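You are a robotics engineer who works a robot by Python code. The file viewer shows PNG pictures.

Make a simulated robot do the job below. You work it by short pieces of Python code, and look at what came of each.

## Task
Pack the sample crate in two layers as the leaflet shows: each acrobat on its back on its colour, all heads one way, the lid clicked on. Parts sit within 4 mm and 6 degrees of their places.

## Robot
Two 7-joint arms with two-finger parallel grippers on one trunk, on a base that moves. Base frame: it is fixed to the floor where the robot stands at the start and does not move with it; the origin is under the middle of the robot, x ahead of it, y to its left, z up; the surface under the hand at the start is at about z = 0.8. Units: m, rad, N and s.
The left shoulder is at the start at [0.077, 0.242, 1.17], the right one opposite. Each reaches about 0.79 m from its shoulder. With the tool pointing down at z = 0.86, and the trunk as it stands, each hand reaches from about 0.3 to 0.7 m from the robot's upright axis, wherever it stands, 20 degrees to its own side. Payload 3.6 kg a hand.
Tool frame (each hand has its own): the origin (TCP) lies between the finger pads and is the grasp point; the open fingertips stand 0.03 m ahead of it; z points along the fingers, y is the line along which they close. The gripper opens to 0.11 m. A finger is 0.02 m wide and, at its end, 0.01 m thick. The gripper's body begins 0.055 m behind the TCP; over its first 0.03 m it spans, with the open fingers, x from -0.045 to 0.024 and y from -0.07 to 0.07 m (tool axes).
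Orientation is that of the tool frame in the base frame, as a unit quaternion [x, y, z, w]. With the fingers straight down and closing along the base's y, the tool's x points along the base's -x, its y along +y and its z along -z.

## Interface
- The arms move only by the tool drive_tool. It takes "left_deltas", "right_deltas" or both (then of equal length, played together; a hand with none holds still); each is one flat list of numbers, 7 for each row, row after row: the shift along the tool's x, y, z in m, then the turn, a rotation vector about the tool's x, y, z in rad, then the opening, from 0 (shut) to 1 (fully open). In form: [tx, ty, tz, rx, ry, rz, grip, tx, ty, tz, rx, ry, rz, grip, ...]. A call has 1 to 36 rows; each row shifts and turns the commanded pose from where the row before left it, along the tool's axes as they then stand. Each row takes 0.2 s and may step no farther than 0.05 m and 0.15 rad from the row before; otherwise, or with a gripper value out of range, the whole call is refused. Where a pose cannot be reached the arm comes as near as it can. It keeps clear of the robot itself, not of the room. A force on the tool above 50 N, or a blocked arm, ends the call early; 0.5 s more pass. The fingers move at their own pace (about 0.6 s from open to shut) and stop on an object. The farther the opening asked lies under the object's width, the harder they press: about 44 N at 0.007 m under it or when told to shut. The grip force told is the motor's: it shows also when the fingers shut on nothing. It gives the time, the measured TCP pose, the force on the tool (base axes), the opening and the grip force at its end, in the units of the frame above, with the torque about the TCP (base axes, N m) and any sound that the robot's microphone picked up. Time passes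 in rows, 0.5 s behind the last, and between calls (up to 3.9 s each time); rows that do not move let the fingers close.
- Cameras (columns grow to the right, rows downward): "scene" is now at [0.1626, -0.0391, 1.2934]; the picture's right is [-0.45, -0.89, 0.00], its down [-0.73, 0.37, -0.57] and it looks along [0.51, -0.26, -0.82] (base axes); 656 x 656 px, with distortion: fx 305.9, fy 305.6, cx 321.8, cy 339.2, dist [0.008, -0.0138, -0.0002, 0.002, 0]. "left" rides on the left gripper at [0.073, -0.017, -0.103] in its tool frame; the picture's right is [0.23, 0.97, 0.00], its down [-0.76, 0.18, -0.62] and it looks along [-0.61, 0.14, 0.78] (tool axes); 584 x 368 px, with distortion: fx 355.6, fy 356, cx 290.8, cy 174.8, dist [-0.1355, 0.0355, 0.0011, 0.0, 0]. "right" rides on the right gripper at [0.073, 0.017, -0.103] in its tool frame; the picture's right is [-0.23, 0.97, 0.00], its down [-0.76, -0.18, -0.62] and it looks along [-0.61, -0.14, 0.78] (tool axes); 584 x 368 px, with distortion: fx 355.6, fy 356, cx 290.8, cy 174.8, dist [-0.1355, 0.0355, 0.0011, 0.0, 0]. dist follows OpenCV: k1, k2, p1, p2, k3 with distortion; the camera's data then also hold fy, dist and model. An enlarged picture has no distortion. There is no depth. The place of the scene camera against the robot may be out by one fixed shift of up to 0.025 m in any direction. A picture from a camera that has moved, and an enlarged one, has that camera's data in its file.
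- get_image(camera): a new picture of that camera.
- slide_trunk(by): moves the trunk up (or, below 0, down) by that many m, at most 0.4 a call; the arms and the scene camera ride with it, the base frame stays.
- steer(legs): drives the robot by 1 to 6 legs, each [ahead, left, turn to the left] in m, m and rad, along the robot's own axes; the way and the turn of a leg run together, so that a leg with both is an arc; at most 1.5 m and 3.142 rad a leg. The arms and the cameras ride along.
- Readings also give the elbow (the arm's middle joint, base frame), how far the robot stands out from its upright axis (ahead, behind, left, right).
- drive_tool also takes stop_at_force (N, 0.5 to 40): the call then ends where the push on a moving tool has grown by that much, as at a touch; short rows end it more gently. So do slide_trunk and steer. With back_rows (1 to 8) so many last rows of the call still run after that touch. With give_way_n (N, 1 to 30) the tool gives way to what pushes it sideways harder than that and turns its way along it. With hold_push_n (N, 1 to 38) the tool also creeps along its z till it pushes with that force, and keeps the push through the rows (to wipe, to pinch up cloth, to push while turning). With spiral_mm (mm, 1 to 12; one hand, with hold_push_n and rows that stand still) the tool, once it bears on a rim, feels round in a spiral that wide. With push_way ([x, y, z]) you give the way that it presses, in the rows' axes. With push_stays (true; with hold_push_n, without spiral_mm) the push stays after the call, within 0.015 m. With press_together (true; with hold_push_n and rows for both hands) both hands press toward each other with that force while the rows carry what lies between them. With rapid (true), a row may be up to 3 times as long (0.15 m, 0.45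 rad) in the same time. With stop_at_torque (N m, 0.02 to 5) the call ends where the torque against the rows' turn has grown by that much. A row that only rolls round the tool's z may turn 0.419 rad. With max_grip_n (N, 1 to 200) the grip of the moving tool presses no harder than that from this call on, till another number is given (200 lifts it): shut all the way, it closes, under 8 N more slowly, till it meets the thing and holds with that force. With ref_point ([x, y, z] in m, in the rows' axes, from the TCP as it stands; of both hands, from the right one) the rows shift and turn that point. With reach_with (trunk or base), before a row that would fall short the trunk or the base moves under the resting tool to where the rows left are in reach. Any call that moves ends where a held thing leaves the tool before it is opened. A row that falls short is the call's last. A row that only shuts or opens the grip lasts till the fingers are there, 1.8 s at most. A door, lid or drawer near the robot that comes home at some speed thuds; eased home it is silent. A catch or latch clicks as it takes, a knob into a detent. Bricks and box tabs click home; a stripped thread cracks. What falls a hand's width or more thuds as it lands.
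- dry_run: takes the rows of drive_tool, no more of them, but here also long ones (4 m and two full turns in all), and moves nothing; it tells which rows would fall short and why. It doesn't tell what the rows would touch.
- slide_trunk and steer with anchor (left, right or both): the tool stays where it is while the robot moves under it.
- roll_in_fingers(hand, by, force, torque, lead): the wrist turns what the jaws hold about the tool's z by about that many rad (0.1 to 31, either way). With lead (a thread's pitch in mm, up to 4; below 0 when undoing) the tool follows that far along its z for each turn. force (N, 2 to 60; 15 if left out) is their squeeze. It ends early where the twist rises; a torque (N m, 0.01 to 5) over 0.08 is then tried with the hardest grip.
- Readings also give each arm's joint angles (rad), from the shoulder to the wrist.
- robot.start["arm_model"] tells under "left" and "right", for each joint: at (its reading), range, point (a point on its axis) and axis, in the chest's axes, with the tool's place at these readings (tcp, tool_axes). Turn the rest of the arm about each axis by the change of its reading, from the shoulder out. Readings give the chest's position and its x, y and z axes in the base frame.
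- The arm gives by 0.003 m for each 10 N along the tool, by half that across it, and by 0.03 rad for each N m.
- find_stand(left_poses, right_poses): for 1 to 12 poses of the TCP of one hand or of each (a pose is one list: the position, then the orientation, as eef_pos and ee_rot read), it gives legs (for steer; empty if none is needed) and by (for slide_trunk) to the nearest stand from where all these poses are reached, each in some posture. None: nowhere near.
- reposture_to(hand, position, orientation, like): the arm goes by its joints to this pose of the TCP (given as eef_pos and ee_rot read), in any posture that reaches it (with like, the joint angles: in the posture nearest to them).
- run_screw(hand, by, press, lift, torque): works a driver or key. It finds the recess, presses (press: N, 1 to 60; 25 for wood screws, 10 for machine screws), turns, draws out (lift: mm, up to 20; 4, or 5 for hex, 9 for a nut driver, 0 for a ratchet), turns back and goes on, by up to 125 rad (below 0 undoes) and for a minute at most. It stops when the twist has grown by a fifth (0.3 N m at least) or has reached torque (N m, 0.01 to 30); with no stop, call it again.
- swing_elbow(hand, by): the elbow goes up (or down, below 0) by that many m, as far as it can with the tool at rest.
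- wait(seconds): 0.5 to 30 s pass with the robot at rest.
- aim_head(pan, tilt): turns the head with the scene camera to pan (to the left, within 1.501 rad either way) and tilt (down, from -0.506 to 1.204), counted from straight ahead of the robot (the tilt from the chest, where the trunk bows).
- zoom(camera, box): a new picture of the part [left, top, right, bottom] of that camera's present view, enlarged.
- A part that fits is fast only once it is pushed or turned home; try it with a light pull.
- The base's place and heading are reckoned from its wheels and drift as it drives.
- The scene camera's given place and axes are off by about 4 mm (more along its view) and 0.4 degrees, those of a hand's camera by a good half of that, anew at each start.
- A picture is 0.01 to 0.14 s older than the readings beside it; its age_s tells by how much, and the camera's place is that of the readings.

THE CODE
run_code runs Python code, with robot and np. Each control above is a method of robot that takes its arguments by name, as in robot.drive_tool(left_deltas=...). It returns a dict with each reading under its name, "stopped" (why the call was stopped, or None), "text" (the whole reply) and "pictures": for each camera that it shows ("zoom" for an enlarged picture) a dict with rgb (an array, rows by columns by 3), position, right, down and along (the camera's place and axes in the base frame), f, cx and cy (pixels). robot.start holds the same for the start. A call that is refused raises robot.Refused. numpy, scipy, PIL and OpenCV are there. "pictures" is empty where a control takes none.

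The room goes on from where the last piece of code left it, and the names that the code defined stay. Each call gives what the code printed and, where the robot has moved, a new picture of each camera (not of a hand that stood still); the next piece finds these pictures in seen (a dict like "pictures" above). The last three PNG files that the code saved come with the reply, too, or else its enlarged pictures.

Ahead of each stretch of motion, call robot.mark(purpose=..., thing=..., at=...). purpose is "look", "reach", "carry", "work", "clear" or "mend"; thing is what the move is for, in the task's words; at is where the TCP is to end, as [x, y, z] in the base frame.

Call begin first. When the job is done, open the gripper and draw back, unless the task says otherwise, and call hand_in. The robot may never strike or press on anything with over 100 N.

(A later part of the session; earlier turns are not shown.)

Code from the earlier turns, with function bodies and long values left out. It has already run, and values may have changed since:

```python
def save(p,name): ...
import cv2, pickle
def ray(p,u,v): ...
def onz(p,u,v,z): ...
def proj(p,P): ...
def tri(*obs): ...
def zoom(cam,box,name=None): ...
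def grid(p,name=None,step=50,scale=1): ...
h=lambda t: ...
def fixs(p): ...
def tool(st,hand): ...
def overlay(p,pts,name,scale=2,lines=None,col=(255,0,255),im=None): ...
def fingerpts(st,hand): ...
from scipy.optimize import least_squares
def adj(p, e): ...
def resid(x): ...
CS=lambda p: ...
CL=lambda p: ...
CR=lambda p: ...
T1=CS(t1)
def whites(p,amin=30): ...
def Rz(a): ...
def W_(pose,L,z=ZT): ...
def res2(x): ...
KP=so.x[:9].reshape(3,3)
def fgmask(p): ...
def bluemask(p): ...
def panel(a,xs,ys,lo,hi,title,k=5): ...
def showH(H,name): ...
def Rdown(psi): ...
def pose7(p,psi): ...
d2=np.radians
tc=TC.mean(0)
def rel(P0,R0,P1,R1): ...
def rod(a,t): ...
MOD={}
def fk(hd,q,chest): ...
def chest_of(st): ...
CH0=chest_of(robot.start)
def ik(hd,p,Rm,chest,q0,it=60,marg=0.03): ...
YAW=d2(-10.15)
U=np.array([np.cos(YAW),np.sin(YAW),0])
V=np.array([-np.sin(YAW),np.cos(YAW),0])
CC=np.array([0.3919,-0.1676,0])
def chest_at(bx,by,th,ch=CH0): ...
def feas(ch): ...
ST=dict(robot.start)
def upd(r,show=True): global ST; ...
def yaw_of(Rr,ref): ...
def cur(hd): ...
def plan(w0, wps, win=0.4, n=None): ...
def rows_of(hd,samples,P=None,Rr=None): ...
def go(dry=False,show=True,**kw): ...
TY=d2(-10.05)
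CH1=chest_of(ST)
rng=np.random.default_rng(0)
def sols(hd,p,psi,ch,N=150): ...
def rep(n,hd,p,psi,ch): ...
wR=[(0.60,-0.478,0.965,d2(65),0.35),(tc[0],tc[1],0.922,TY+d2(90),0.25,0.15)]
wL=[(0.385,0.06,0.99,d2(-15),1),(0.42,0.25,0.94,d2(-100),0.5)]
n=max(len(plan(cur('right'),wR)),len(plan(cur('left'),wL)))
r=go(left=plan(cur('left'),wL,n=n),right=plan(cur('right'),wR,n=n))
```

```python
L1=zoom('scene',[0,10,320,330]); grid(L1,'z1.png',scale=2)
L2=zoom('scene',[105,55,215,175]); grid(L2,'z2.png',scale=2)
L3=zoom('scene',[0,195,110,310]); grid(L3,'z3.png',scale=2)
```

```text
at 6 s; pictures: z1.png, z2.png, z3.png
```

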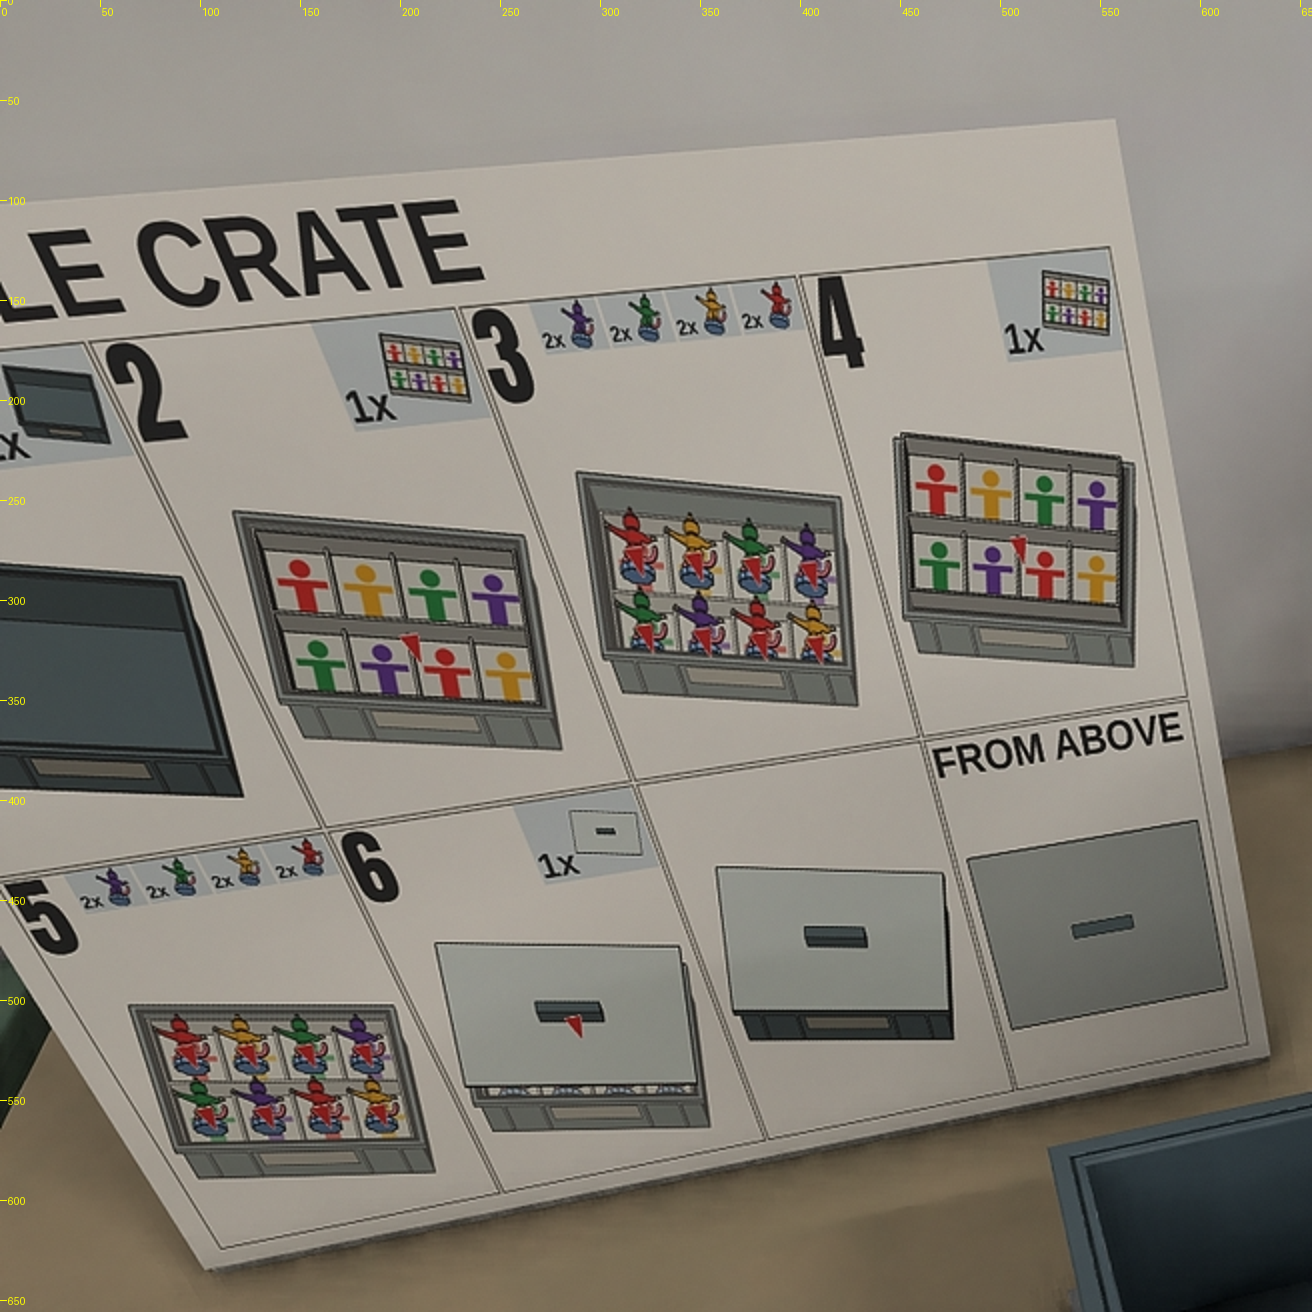

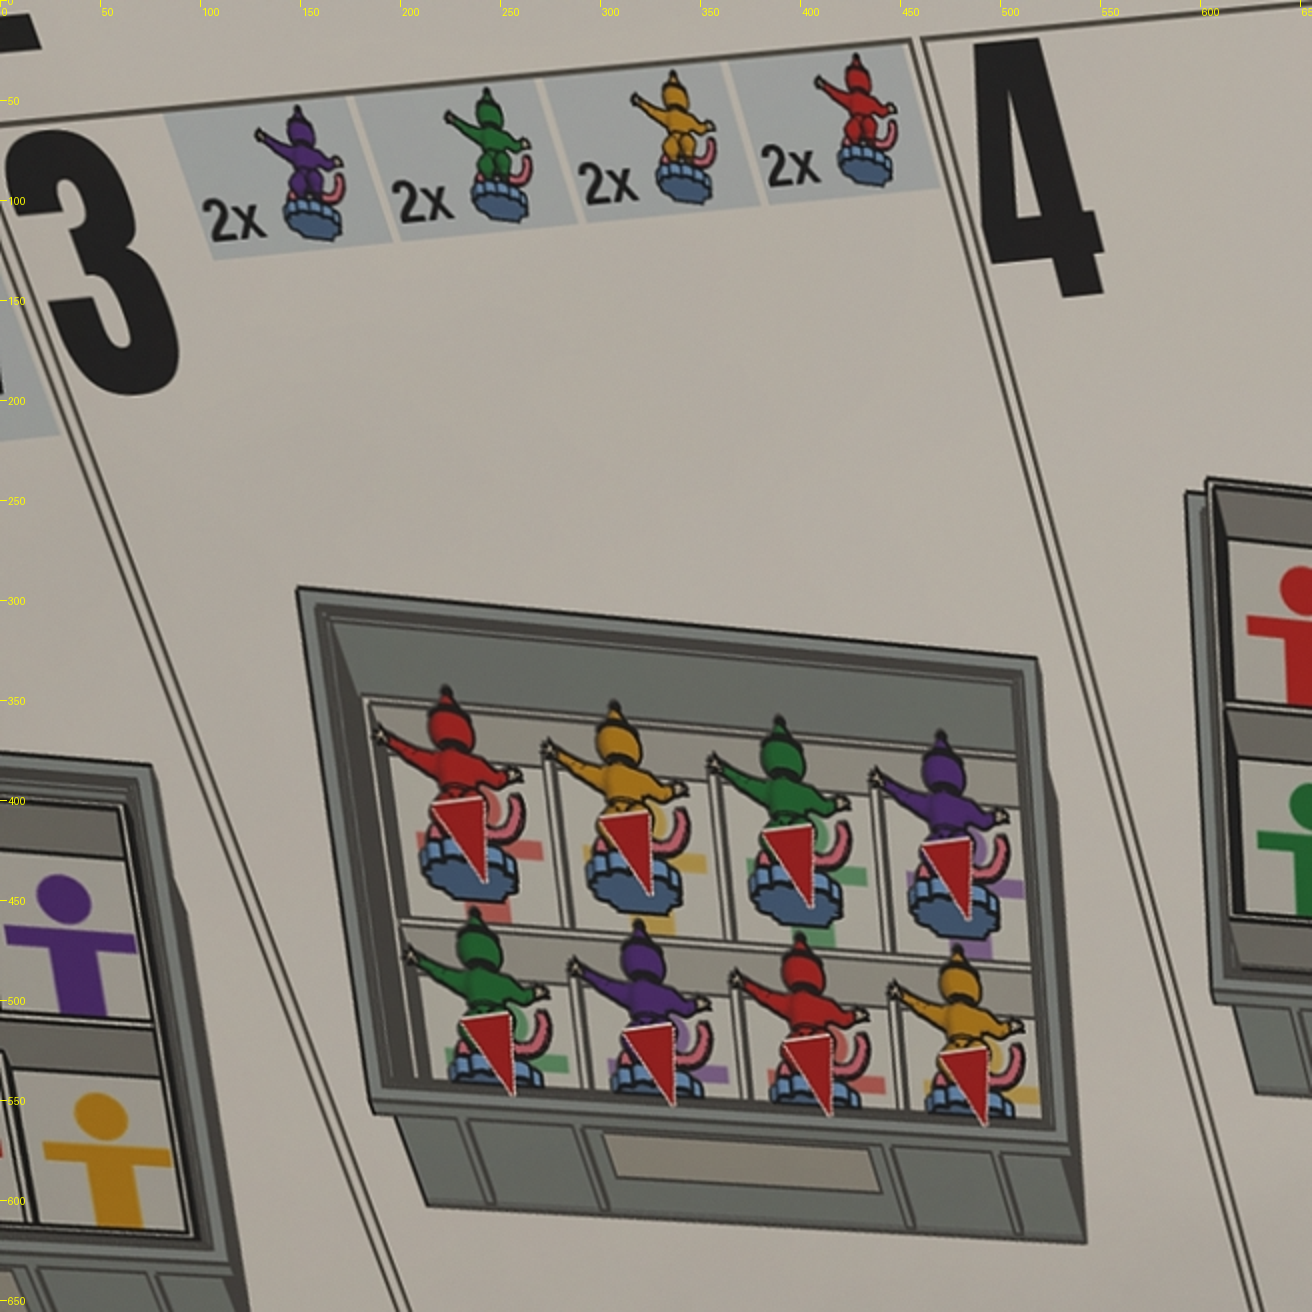

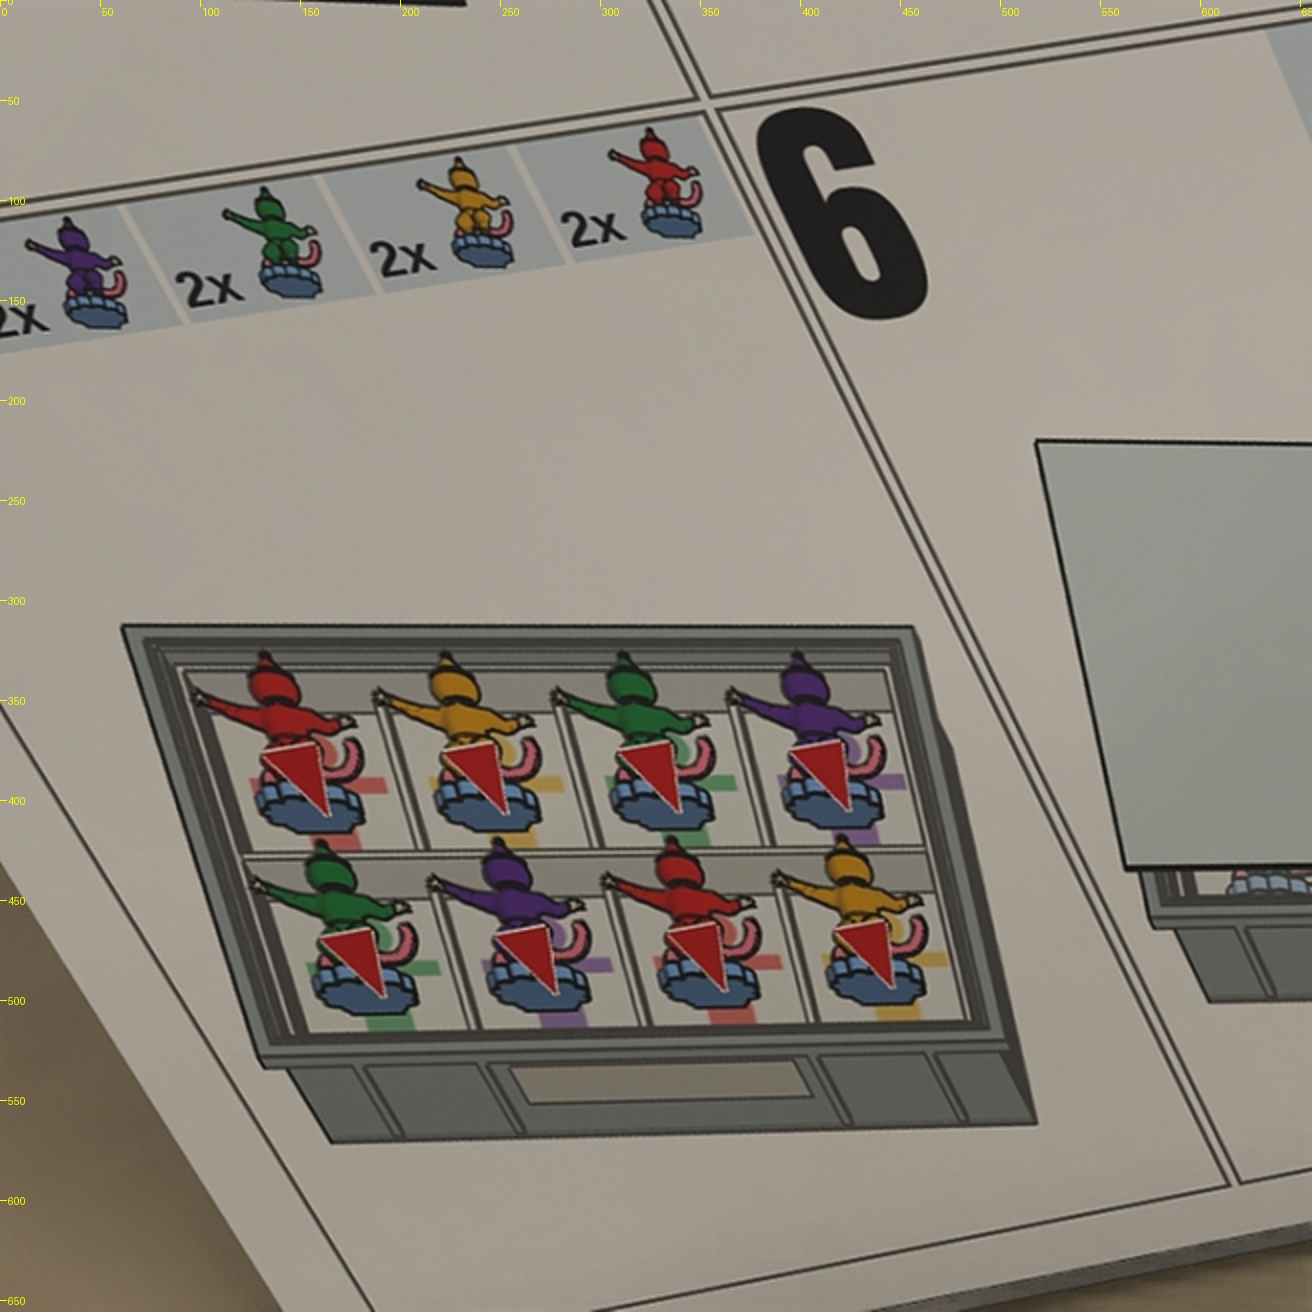

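```python
src=np.float32([(122,626),(913,627),(259,1053),(1009,1040)]);dst=np.float32([(0.0938,0.131),(0.0938,-0.131),(-0.0938,0.131),(-0.0938,-0.131)])
Hh=cv2.getPerspectiveTransform(src,dst)
mp=lambda t:cv2.perspectiveTransform(np.float32([[t]]),Hh)[0,0].astype(float)
bl,br=mp((332,1142)),mp((1036,1123)); print(bl,br)
ab=((bl+br)/2-[-0.087,0])/(-0.087); print('per z',ab)
print('mid wall ends',mp((245,857))-ab*(0.878-0.887),mp((925,850))-ab*(0.878-0.887),'far-left tray corner',mp((176,663))-ab*(0.878-0.887))
print('arm bar right ends',[ (mp(t)-ab*(0.8425-0.887)).round(4) for t in [(386,785),(563,784),(736,783),(905,782),(440,967),(612,964),(781,961),(946,959)]])
LP=[((264,656),(199,697),(347,721)),((446,657),(381,696),(525,721)),((623,657),(558,696),(700,720)),((797,657),(733,695),(871,720)),((321,845),(258,884),(402,908)),((498,843),(434,882),(575,906)),((671,841),(609,881),(746,903)),((841,839),(779,879),(915,901))]
cuv=[(a,b) for a in (0.0405,-0.0405) for b in (0.0888,0.0296,-0.0296,-0.0888)]
for c,pts in zip(cuv,LP):
    f=lambda x:np.concatenate([(Rz(x[2])@KP[k])[:2]+c+np.array([-0.0015,x[1]])+ab*(0.8425+x[0]+KP[k,2]-0.887)-mp(pts[k]) for k in range(3)])
    so=least_squares(f,[0.03,0,0]); print(c,'hover',so.x[0].round(4),'dy',so.x[1].round(4),'yaw',np.degrees(so.x[2]).round(1),so.fun.round(4))
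def traylines(c,yaw,z,hu=0.082,hv=0.1195):
    u=np.array([np.cos(yaw),np.sin(yaw),0]);v=np.array([-np.sin(yaw),np.cos(yaw),0]);c=np.array([c[0],c[1],z]);s=np.linspace(-1,1,25)[:,None]
    L=[c+u*a+v*hv*s for a in (-hu,0,hu)]+[c+v*b+u*hu*s for b in (-hv,hv)]
    L+=[c+v*b+u*hu*s-[0,0,0.0222] for b in (-0.0592,0,0.0592)]
    return L
pr=CR(seen['right']); 
def clip(p,L):
    out=[]
    for l in L:
        d=(l-p['position']); d/=np.linalg.norm(d,axis=1)[:,None]; k=d@np.array(p['along'])>0.7
        if k.sum()>1: out.append(l[k])
    return out
overlay(pr,None,'z1.png',scale=2,lines=clip(pr,traylines(tc,TY,0.875)))
ps=CS(zoom('scene',[350,90,540,240])); overlay(ps,fingerpts(ST,'right'),'z2.png',scale=2,lines=traylines(tc,TY,0.875))
```

```text
[-0.1357  0.1159] [-0.1338 -0.1338]
per z [0.549 0.103]
mid wall ends [-0.0007  0.1158] [-0.0002 -0.1161] far-left tray corner [0.0832 0.1184]
arm bar right ends [array([0.05  , 0.0655]), array([0.05  , 0.0062]), array([ 0.05  , -0.0527]), array([ 0.05  , -0.1111]), array([-0.0314,  0.0655]), array([-0.0311,  0.0065]), array([-0.0308, -0.0524]), array([-0.0309, -0.1107])]
(0.0405, 0.0888) hover 0.039 dy 0.0011 yaw -5.6 [ 0.0006 -0.0003 -0.0004  0.     -0.0002  0.0002]
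(0.0405, 0.0296) hover 0.0388 dy 0.0012 yaw -6.3 [ 0.0009 -0.0003 -0.0005  0.0003 -0.0004  0.    ]
(0.0405, -0.0296) hover 0.0389 dy 0.0014 yaw -6.0 [ 0.001  -0.0002 -0.0005  0.0001 -0.0004  0.0001]
(0.0405, -0.0888) hover 0.0389 dy 0.002 yaw -6.5 [ 0.001  -0.0004 -0.0006  0.0005 -0.0004 -0.0001]
(-0.0405, 0.0888) hover 0.0375 dy 0.0017 yaw -6.5 [ 0.0006 -0.0006 -0.0005  0.0003 -0.      0.0003]
(-0.0405, 0.0296) hover 0.0378 dy 0.002 yaw -6.9 [ 0.0004 -0.0003 -0.0003  0.0003 -0.0001  0.0001]
(-0.0405, -0.0296) hover 0.038 dy 0.0017 yaw -5.9 [ 0.0004 -0.0003 -0.0003  0.0004 -0.0001 -0.0001]
(-0.0405, -0.0888) hover 0.0383 dy 0.002 yaw -5.8 [ 0.0002 -0.0003 -0.0003  0.0002  0.      0.0001]
at 6 s; pictures: z1.png, z2.png
```

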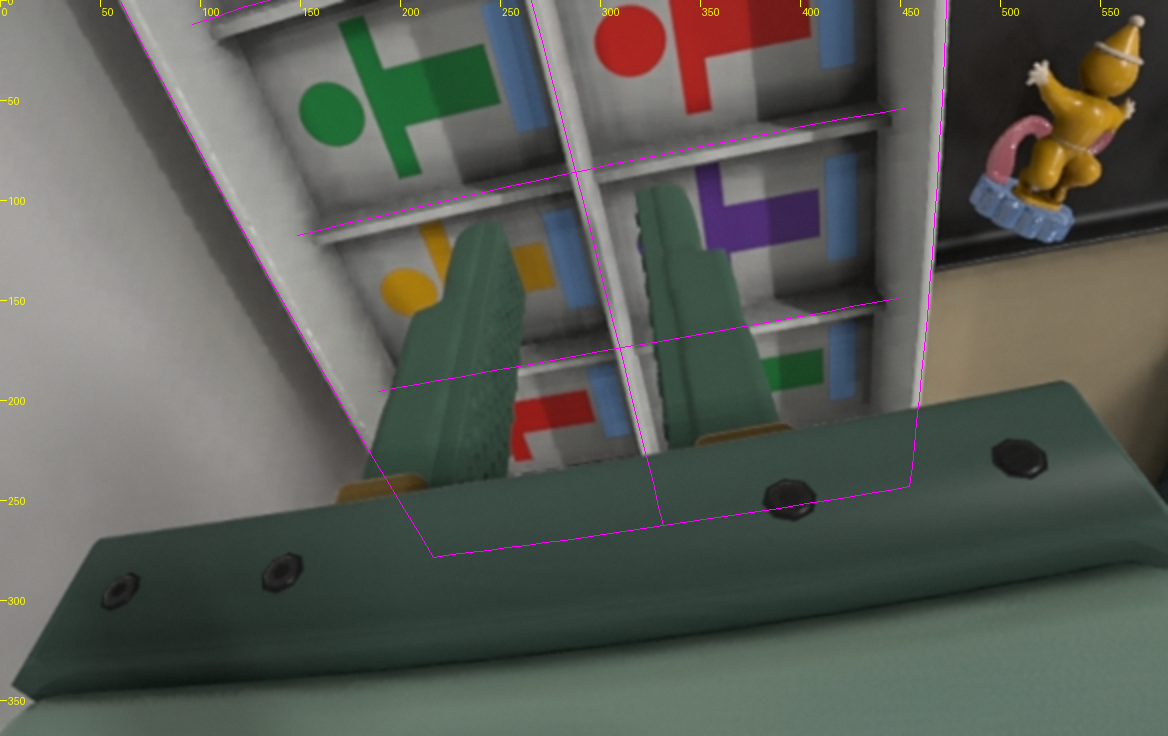

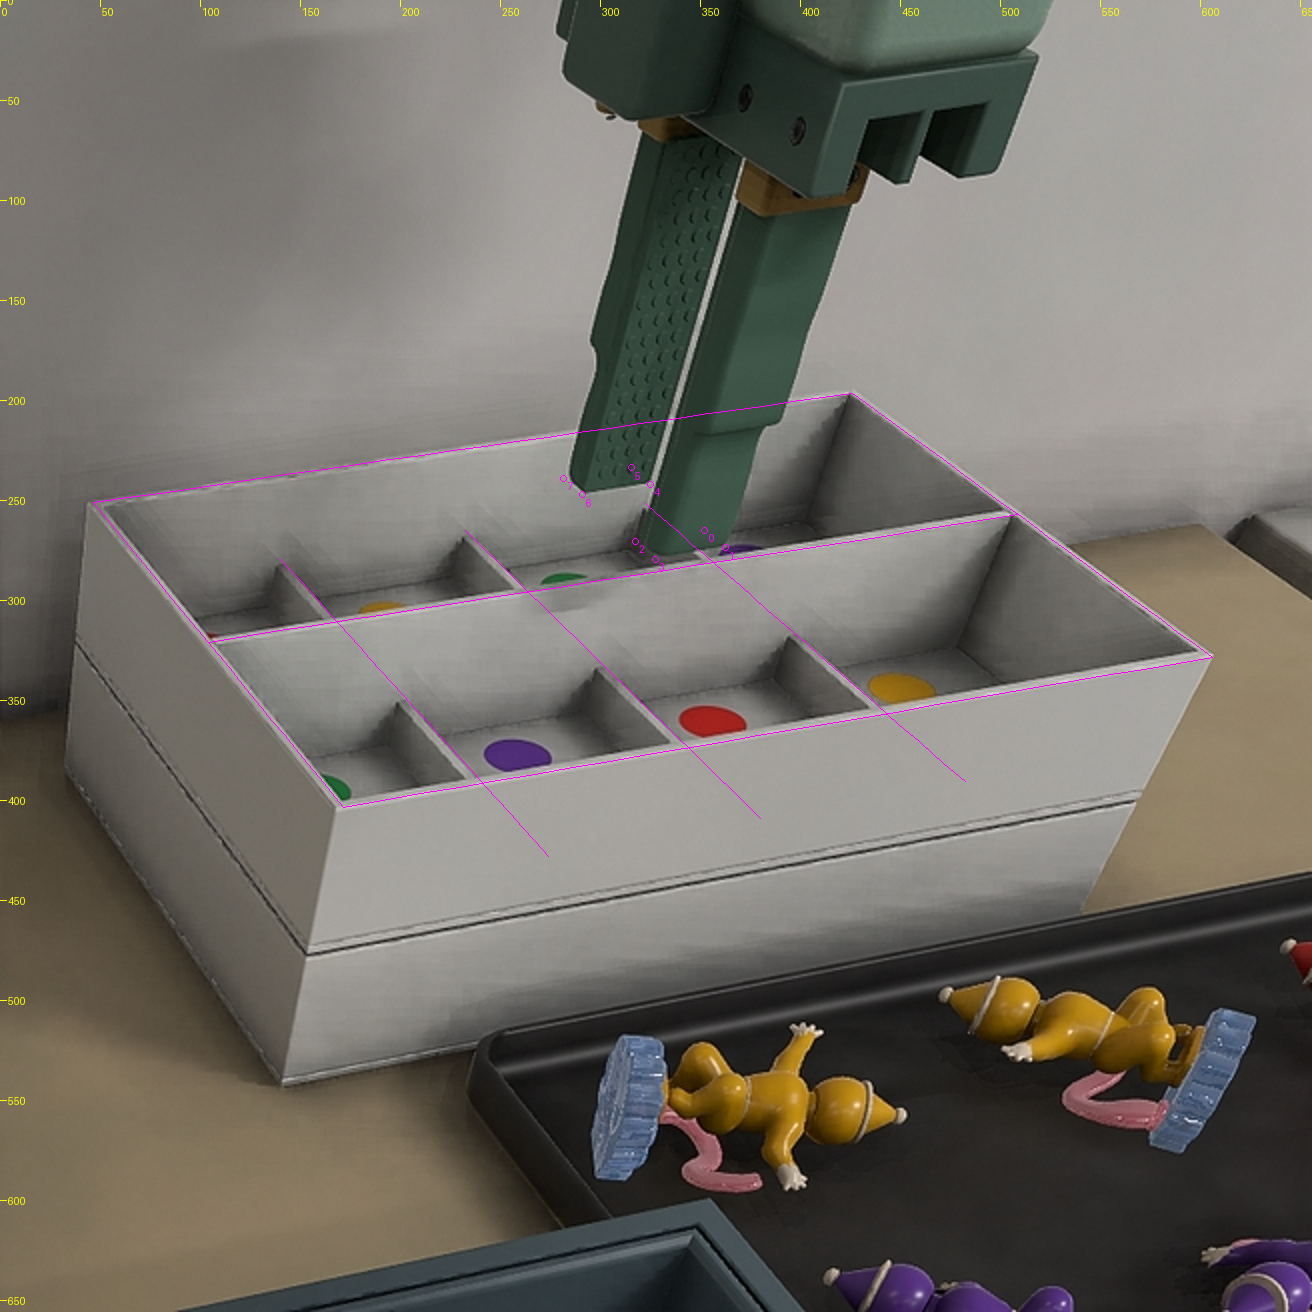

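```python
q=TY+d2(90); gp=tc-U*0.0004
down=plan(cur('right'),[(gp[0],gp[1],0.888,q,0.14,0.06)])
w0=down[-1].copy(); w0[4]=0
carry=plan(w0,[(gp[0],gp[1],0.905,q,0,0.05),(*(gp-U*0.04)[:2],0.925,q,0,0.12),(*(gp-U*0.14+V*0.06)[:2],0.957,q,0,0.16),(CC[0],CC[1],0.957,YAW+d2(90),0,0.16),(CC[0],CC[1],0.946,YAW+d2(90),0,0.06)])
go(dry=True,right=np.vstack([down,carry]))
robot.mark(purpose='reach',thing='first tray',at=[float(gp[0]),float(gp[1]),0.888])
r=go(right=np.vstack([down,w0]),max_grip_n=28)
```

```text
dry {'right': 24} every row is in reach
t 8.8 stopped None {}
right [ 0.6823 -0.4757  0.8862] err [-0.0001  0.0009 -0.0018] ypr [79.7   0.26  0.22] w 0.0019 gf 43.9 F [-0.1, 0.3, 0.2] q [-1.115, 2.498, 1.555, 0.503, 2.265, -2.075, -0.831] chest [0.1203, 0.0002, 1.0212]
at 9 s; pictures: scene, right
```

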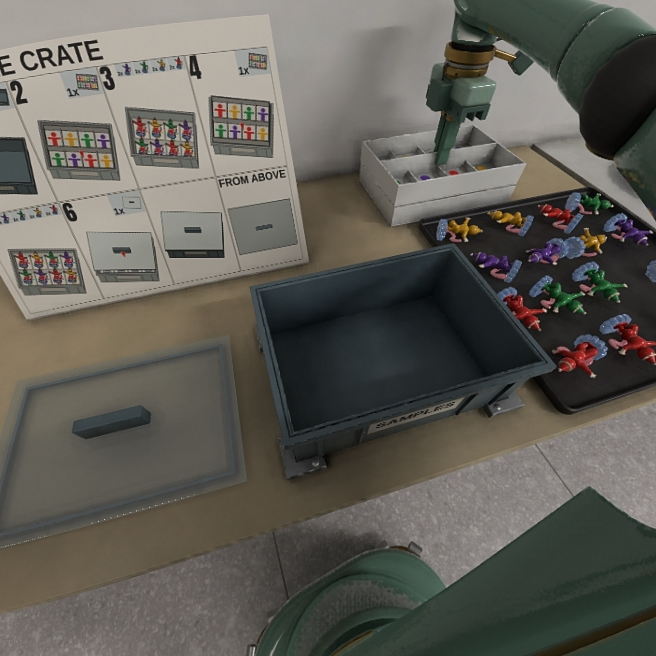

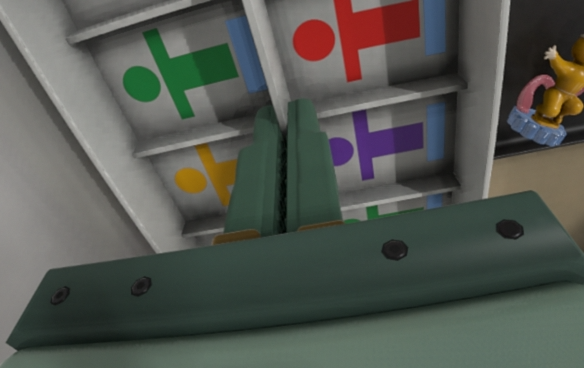

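```python
GR1=tool(ST,'right')
def carry_tray():
    return plan(cur('right'),[(gp[0],gp[1],0.905,q,0,0.05),(*(gp-U*0.04)[:2],0.925,q,0,0.12),(*(gp-U*0.14+V*0.06)[:2],0.958,q,0,0.16),(*(CC+V*0.001)[:2],0.958,YAW+d2(90),0,0.16),(*(CC+V*0.001)[:2],0.947,YAW+d2(90),0,0.04)])
robot.mark(purpose='carry',thing='first tray',at=[float(CC[0]),float(CC[1]),0.852])
r=go(right=carry_tray())
print(r['right_wrist_torque'])
```

```text
t 13.9 stopped None {}
right [ 0.3904 -0.1687  0.9487] err [-0.0017 -0.0021  0.0017] ypr [79.7  -0.15  0.18] w 0.0021 gf 27.4 F [-0.9, 0.2, -1.6] q [-0.548, 2.328, 1.325, 2.334, 2.627, -1.749, 0.578] chest [0.1195, 0.0003, 1.0212]
[0.01, 0.0, 0.02]
at 14 s; pictures: scene, right
```

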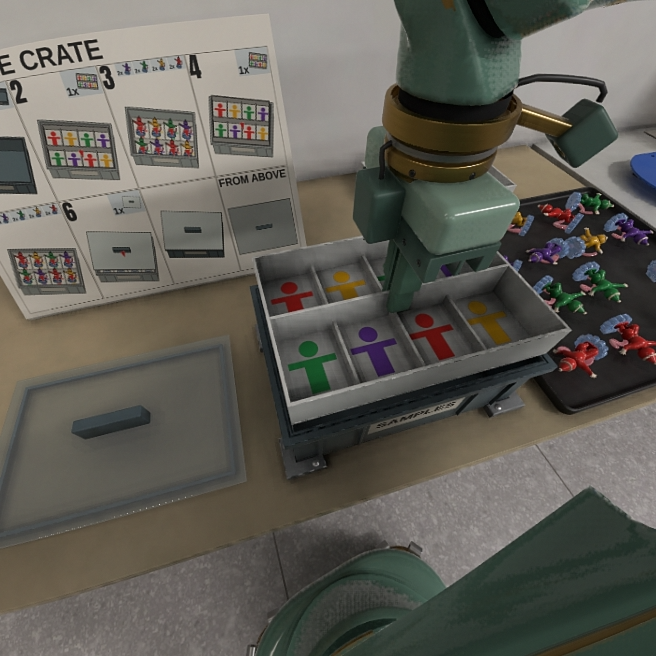

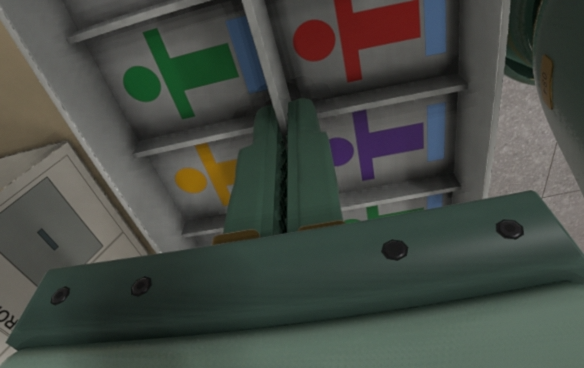

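```python
def rect(c,yaw,z,hu,hv):
    u=np.array([np.cos(yaw),np.sin(yaw),0]);v=np.array([-np.sin(yaw),np.cos(yaw),0]);c=np.array([c[0],c[1],z])
    return np.array([c+u*a*hu+v*b*hv for a,b in ((-1,1),(-1,-1),(1,-1),(1,1),(-1,1))])
P,Rr=tool(ST,'right')
def held(X,G0): return (Rr*G0[1].inv()).apply(X-G0[0])+P
tl=[held(rect(tc,TY,z,0.082,0.1197),GR1) for z in (0.875,0.8375)]
cl=[rect(CC,YAW,0.887,0.0938,0.131),rect(CC,YAW,0.887,0.0878,0.1253)]
m1=zoom('scene',[235,235,345,345]);m2=zoom('scene',[250,360,360,470]);m3=zoom('scene',[480,295,590,405])
for p,n in ((m1,'z1.png'),(m2,'z2.png'),(m3,'z3.png')):
    im=overlay(CS(p),None,None,lines=tl); overlay(CS(p),None,n,lines=cl,col=(0,255,0),im=im)
```

```text
at 14 s; pictures: z1.png, z2.png, z3.png
```

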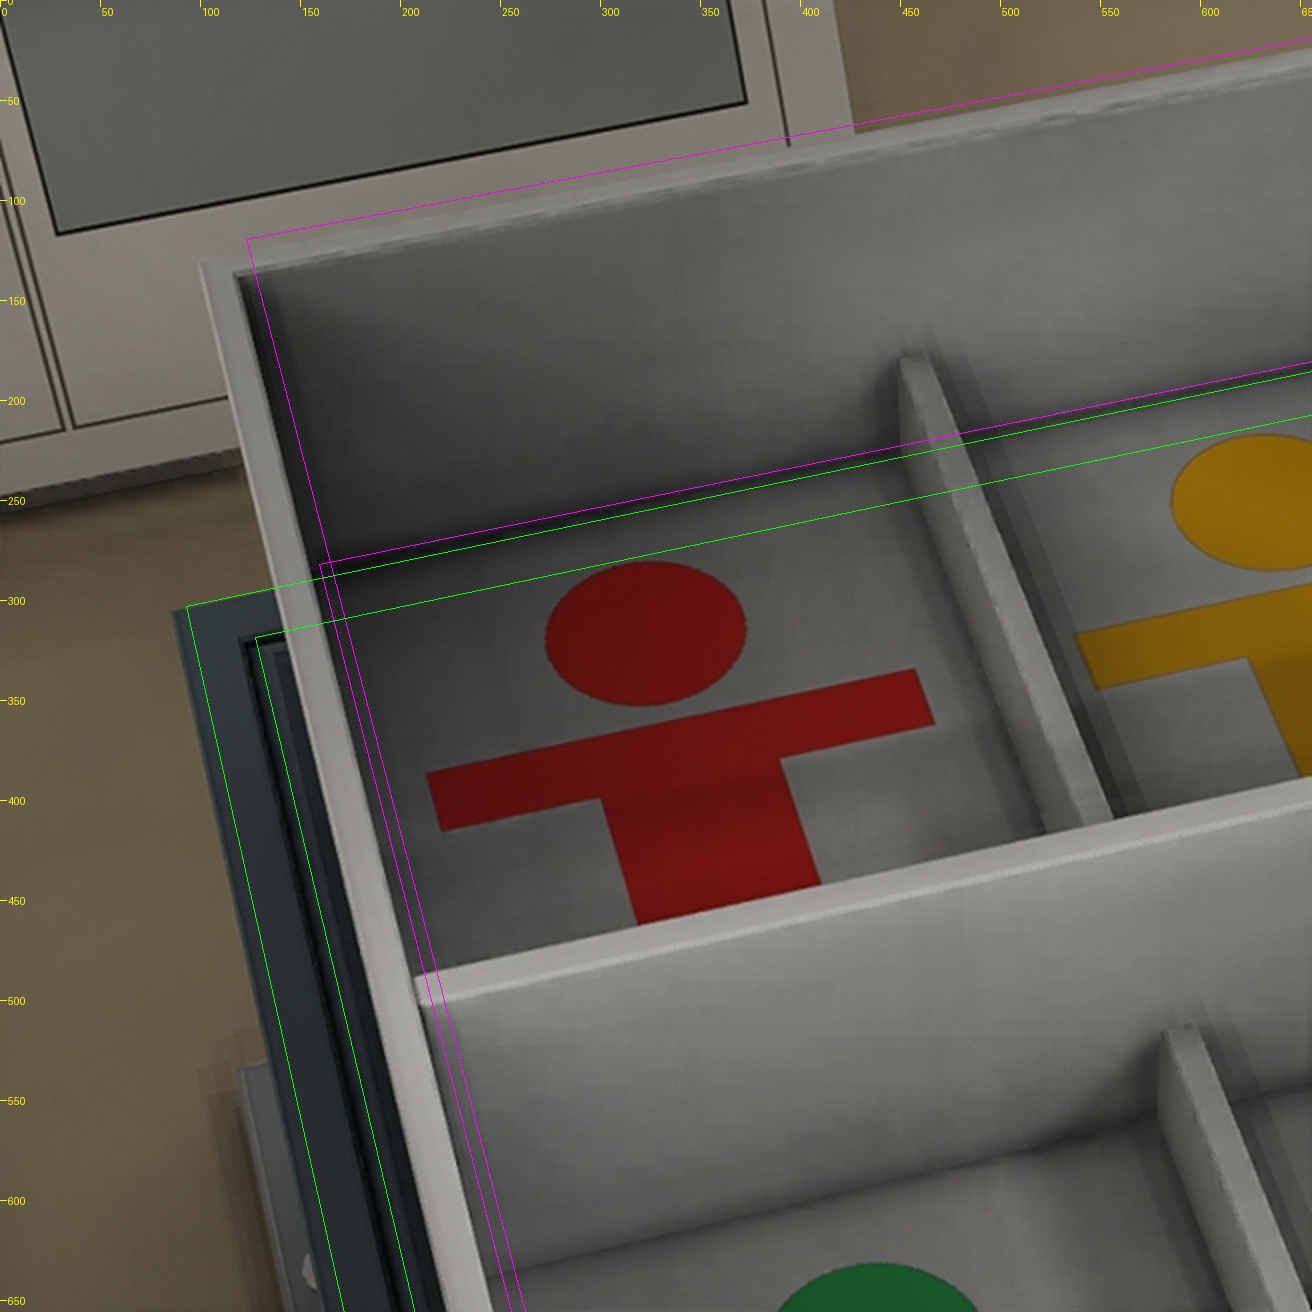

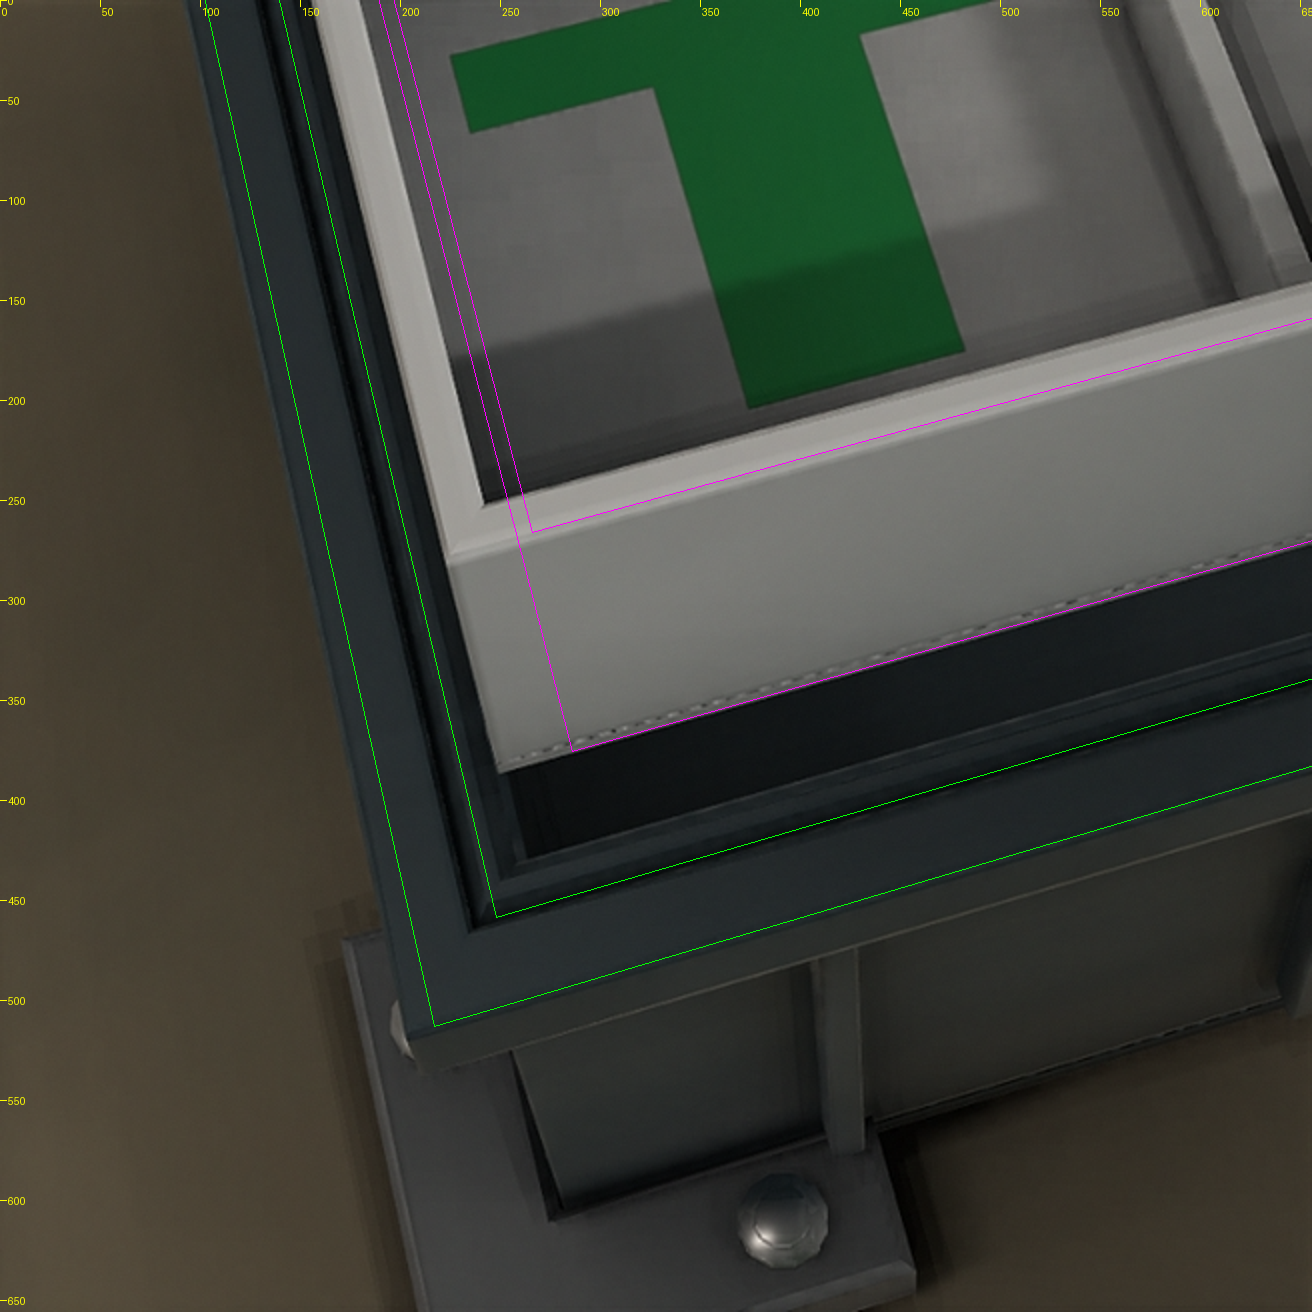

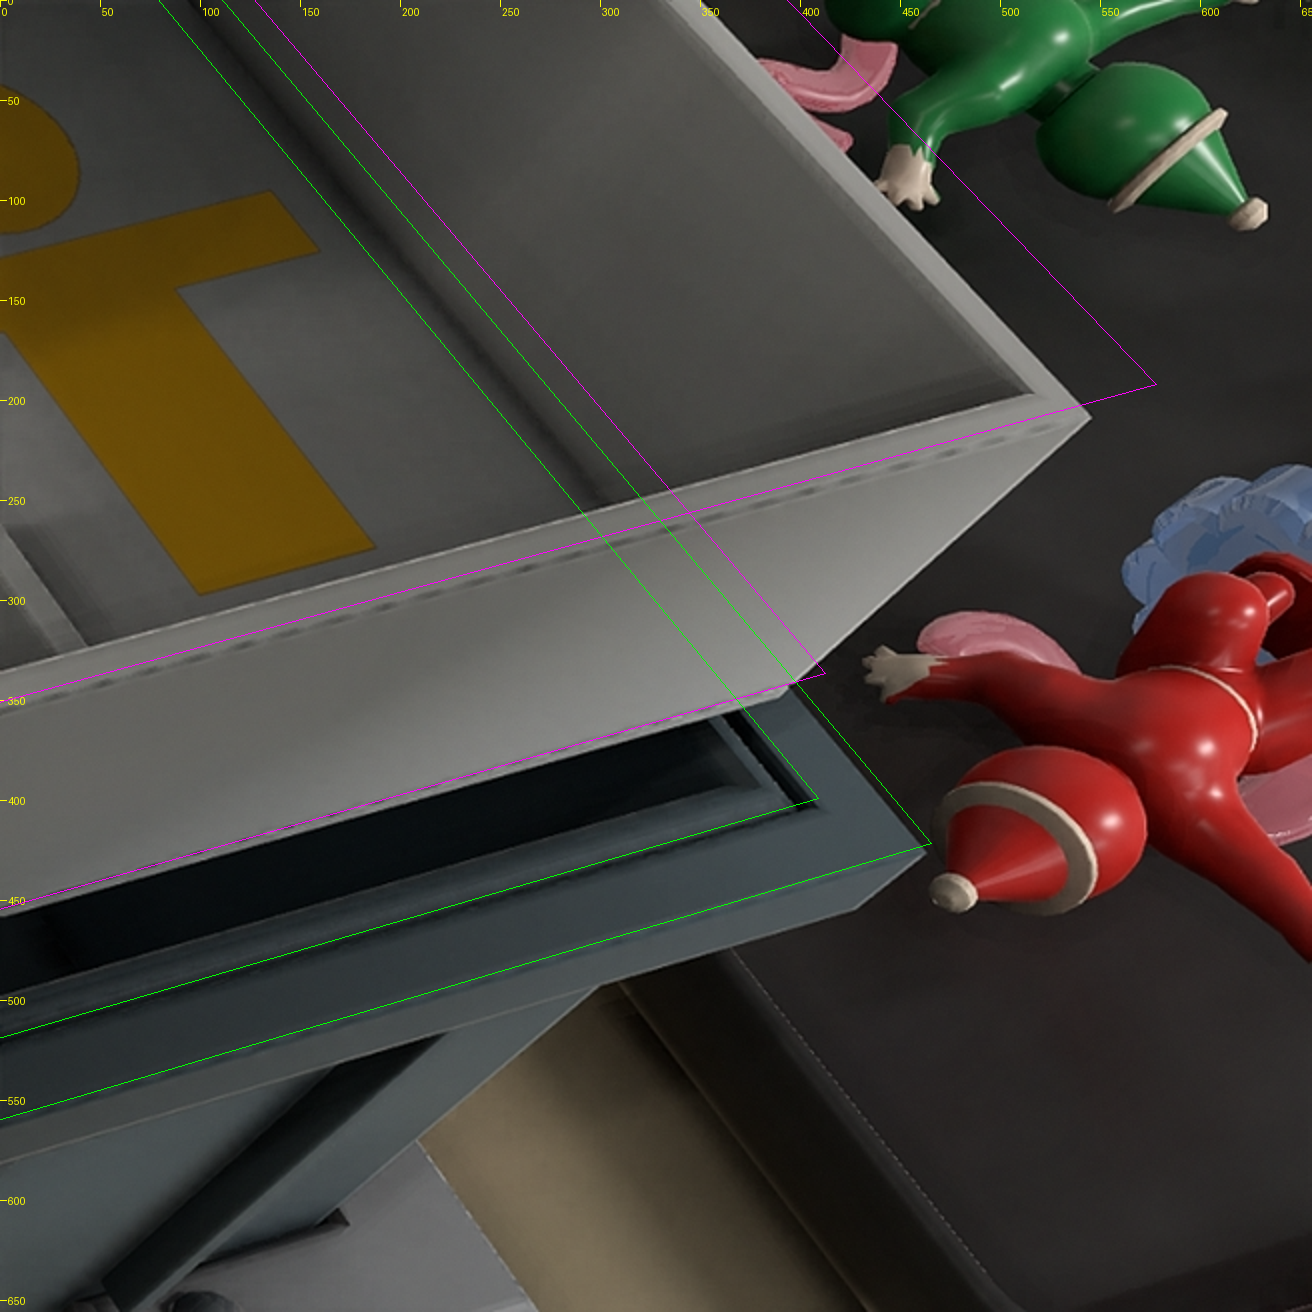

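```python
n1=zoom('right',[200,0,400,128]); n2=zoom('right',[100,30,330,230]); n3=zoom('right',[270,60,500,210])
for p,n in ((n1,'z1.png'),(n2,'z2.png'),(n3,'z3.png')): overlay(CR(p),fingerpts(ST,'right'),n)
STH=dict(ST)
```

```text
at 14 s; pictures: z1.png, z2.png, z3.png
```

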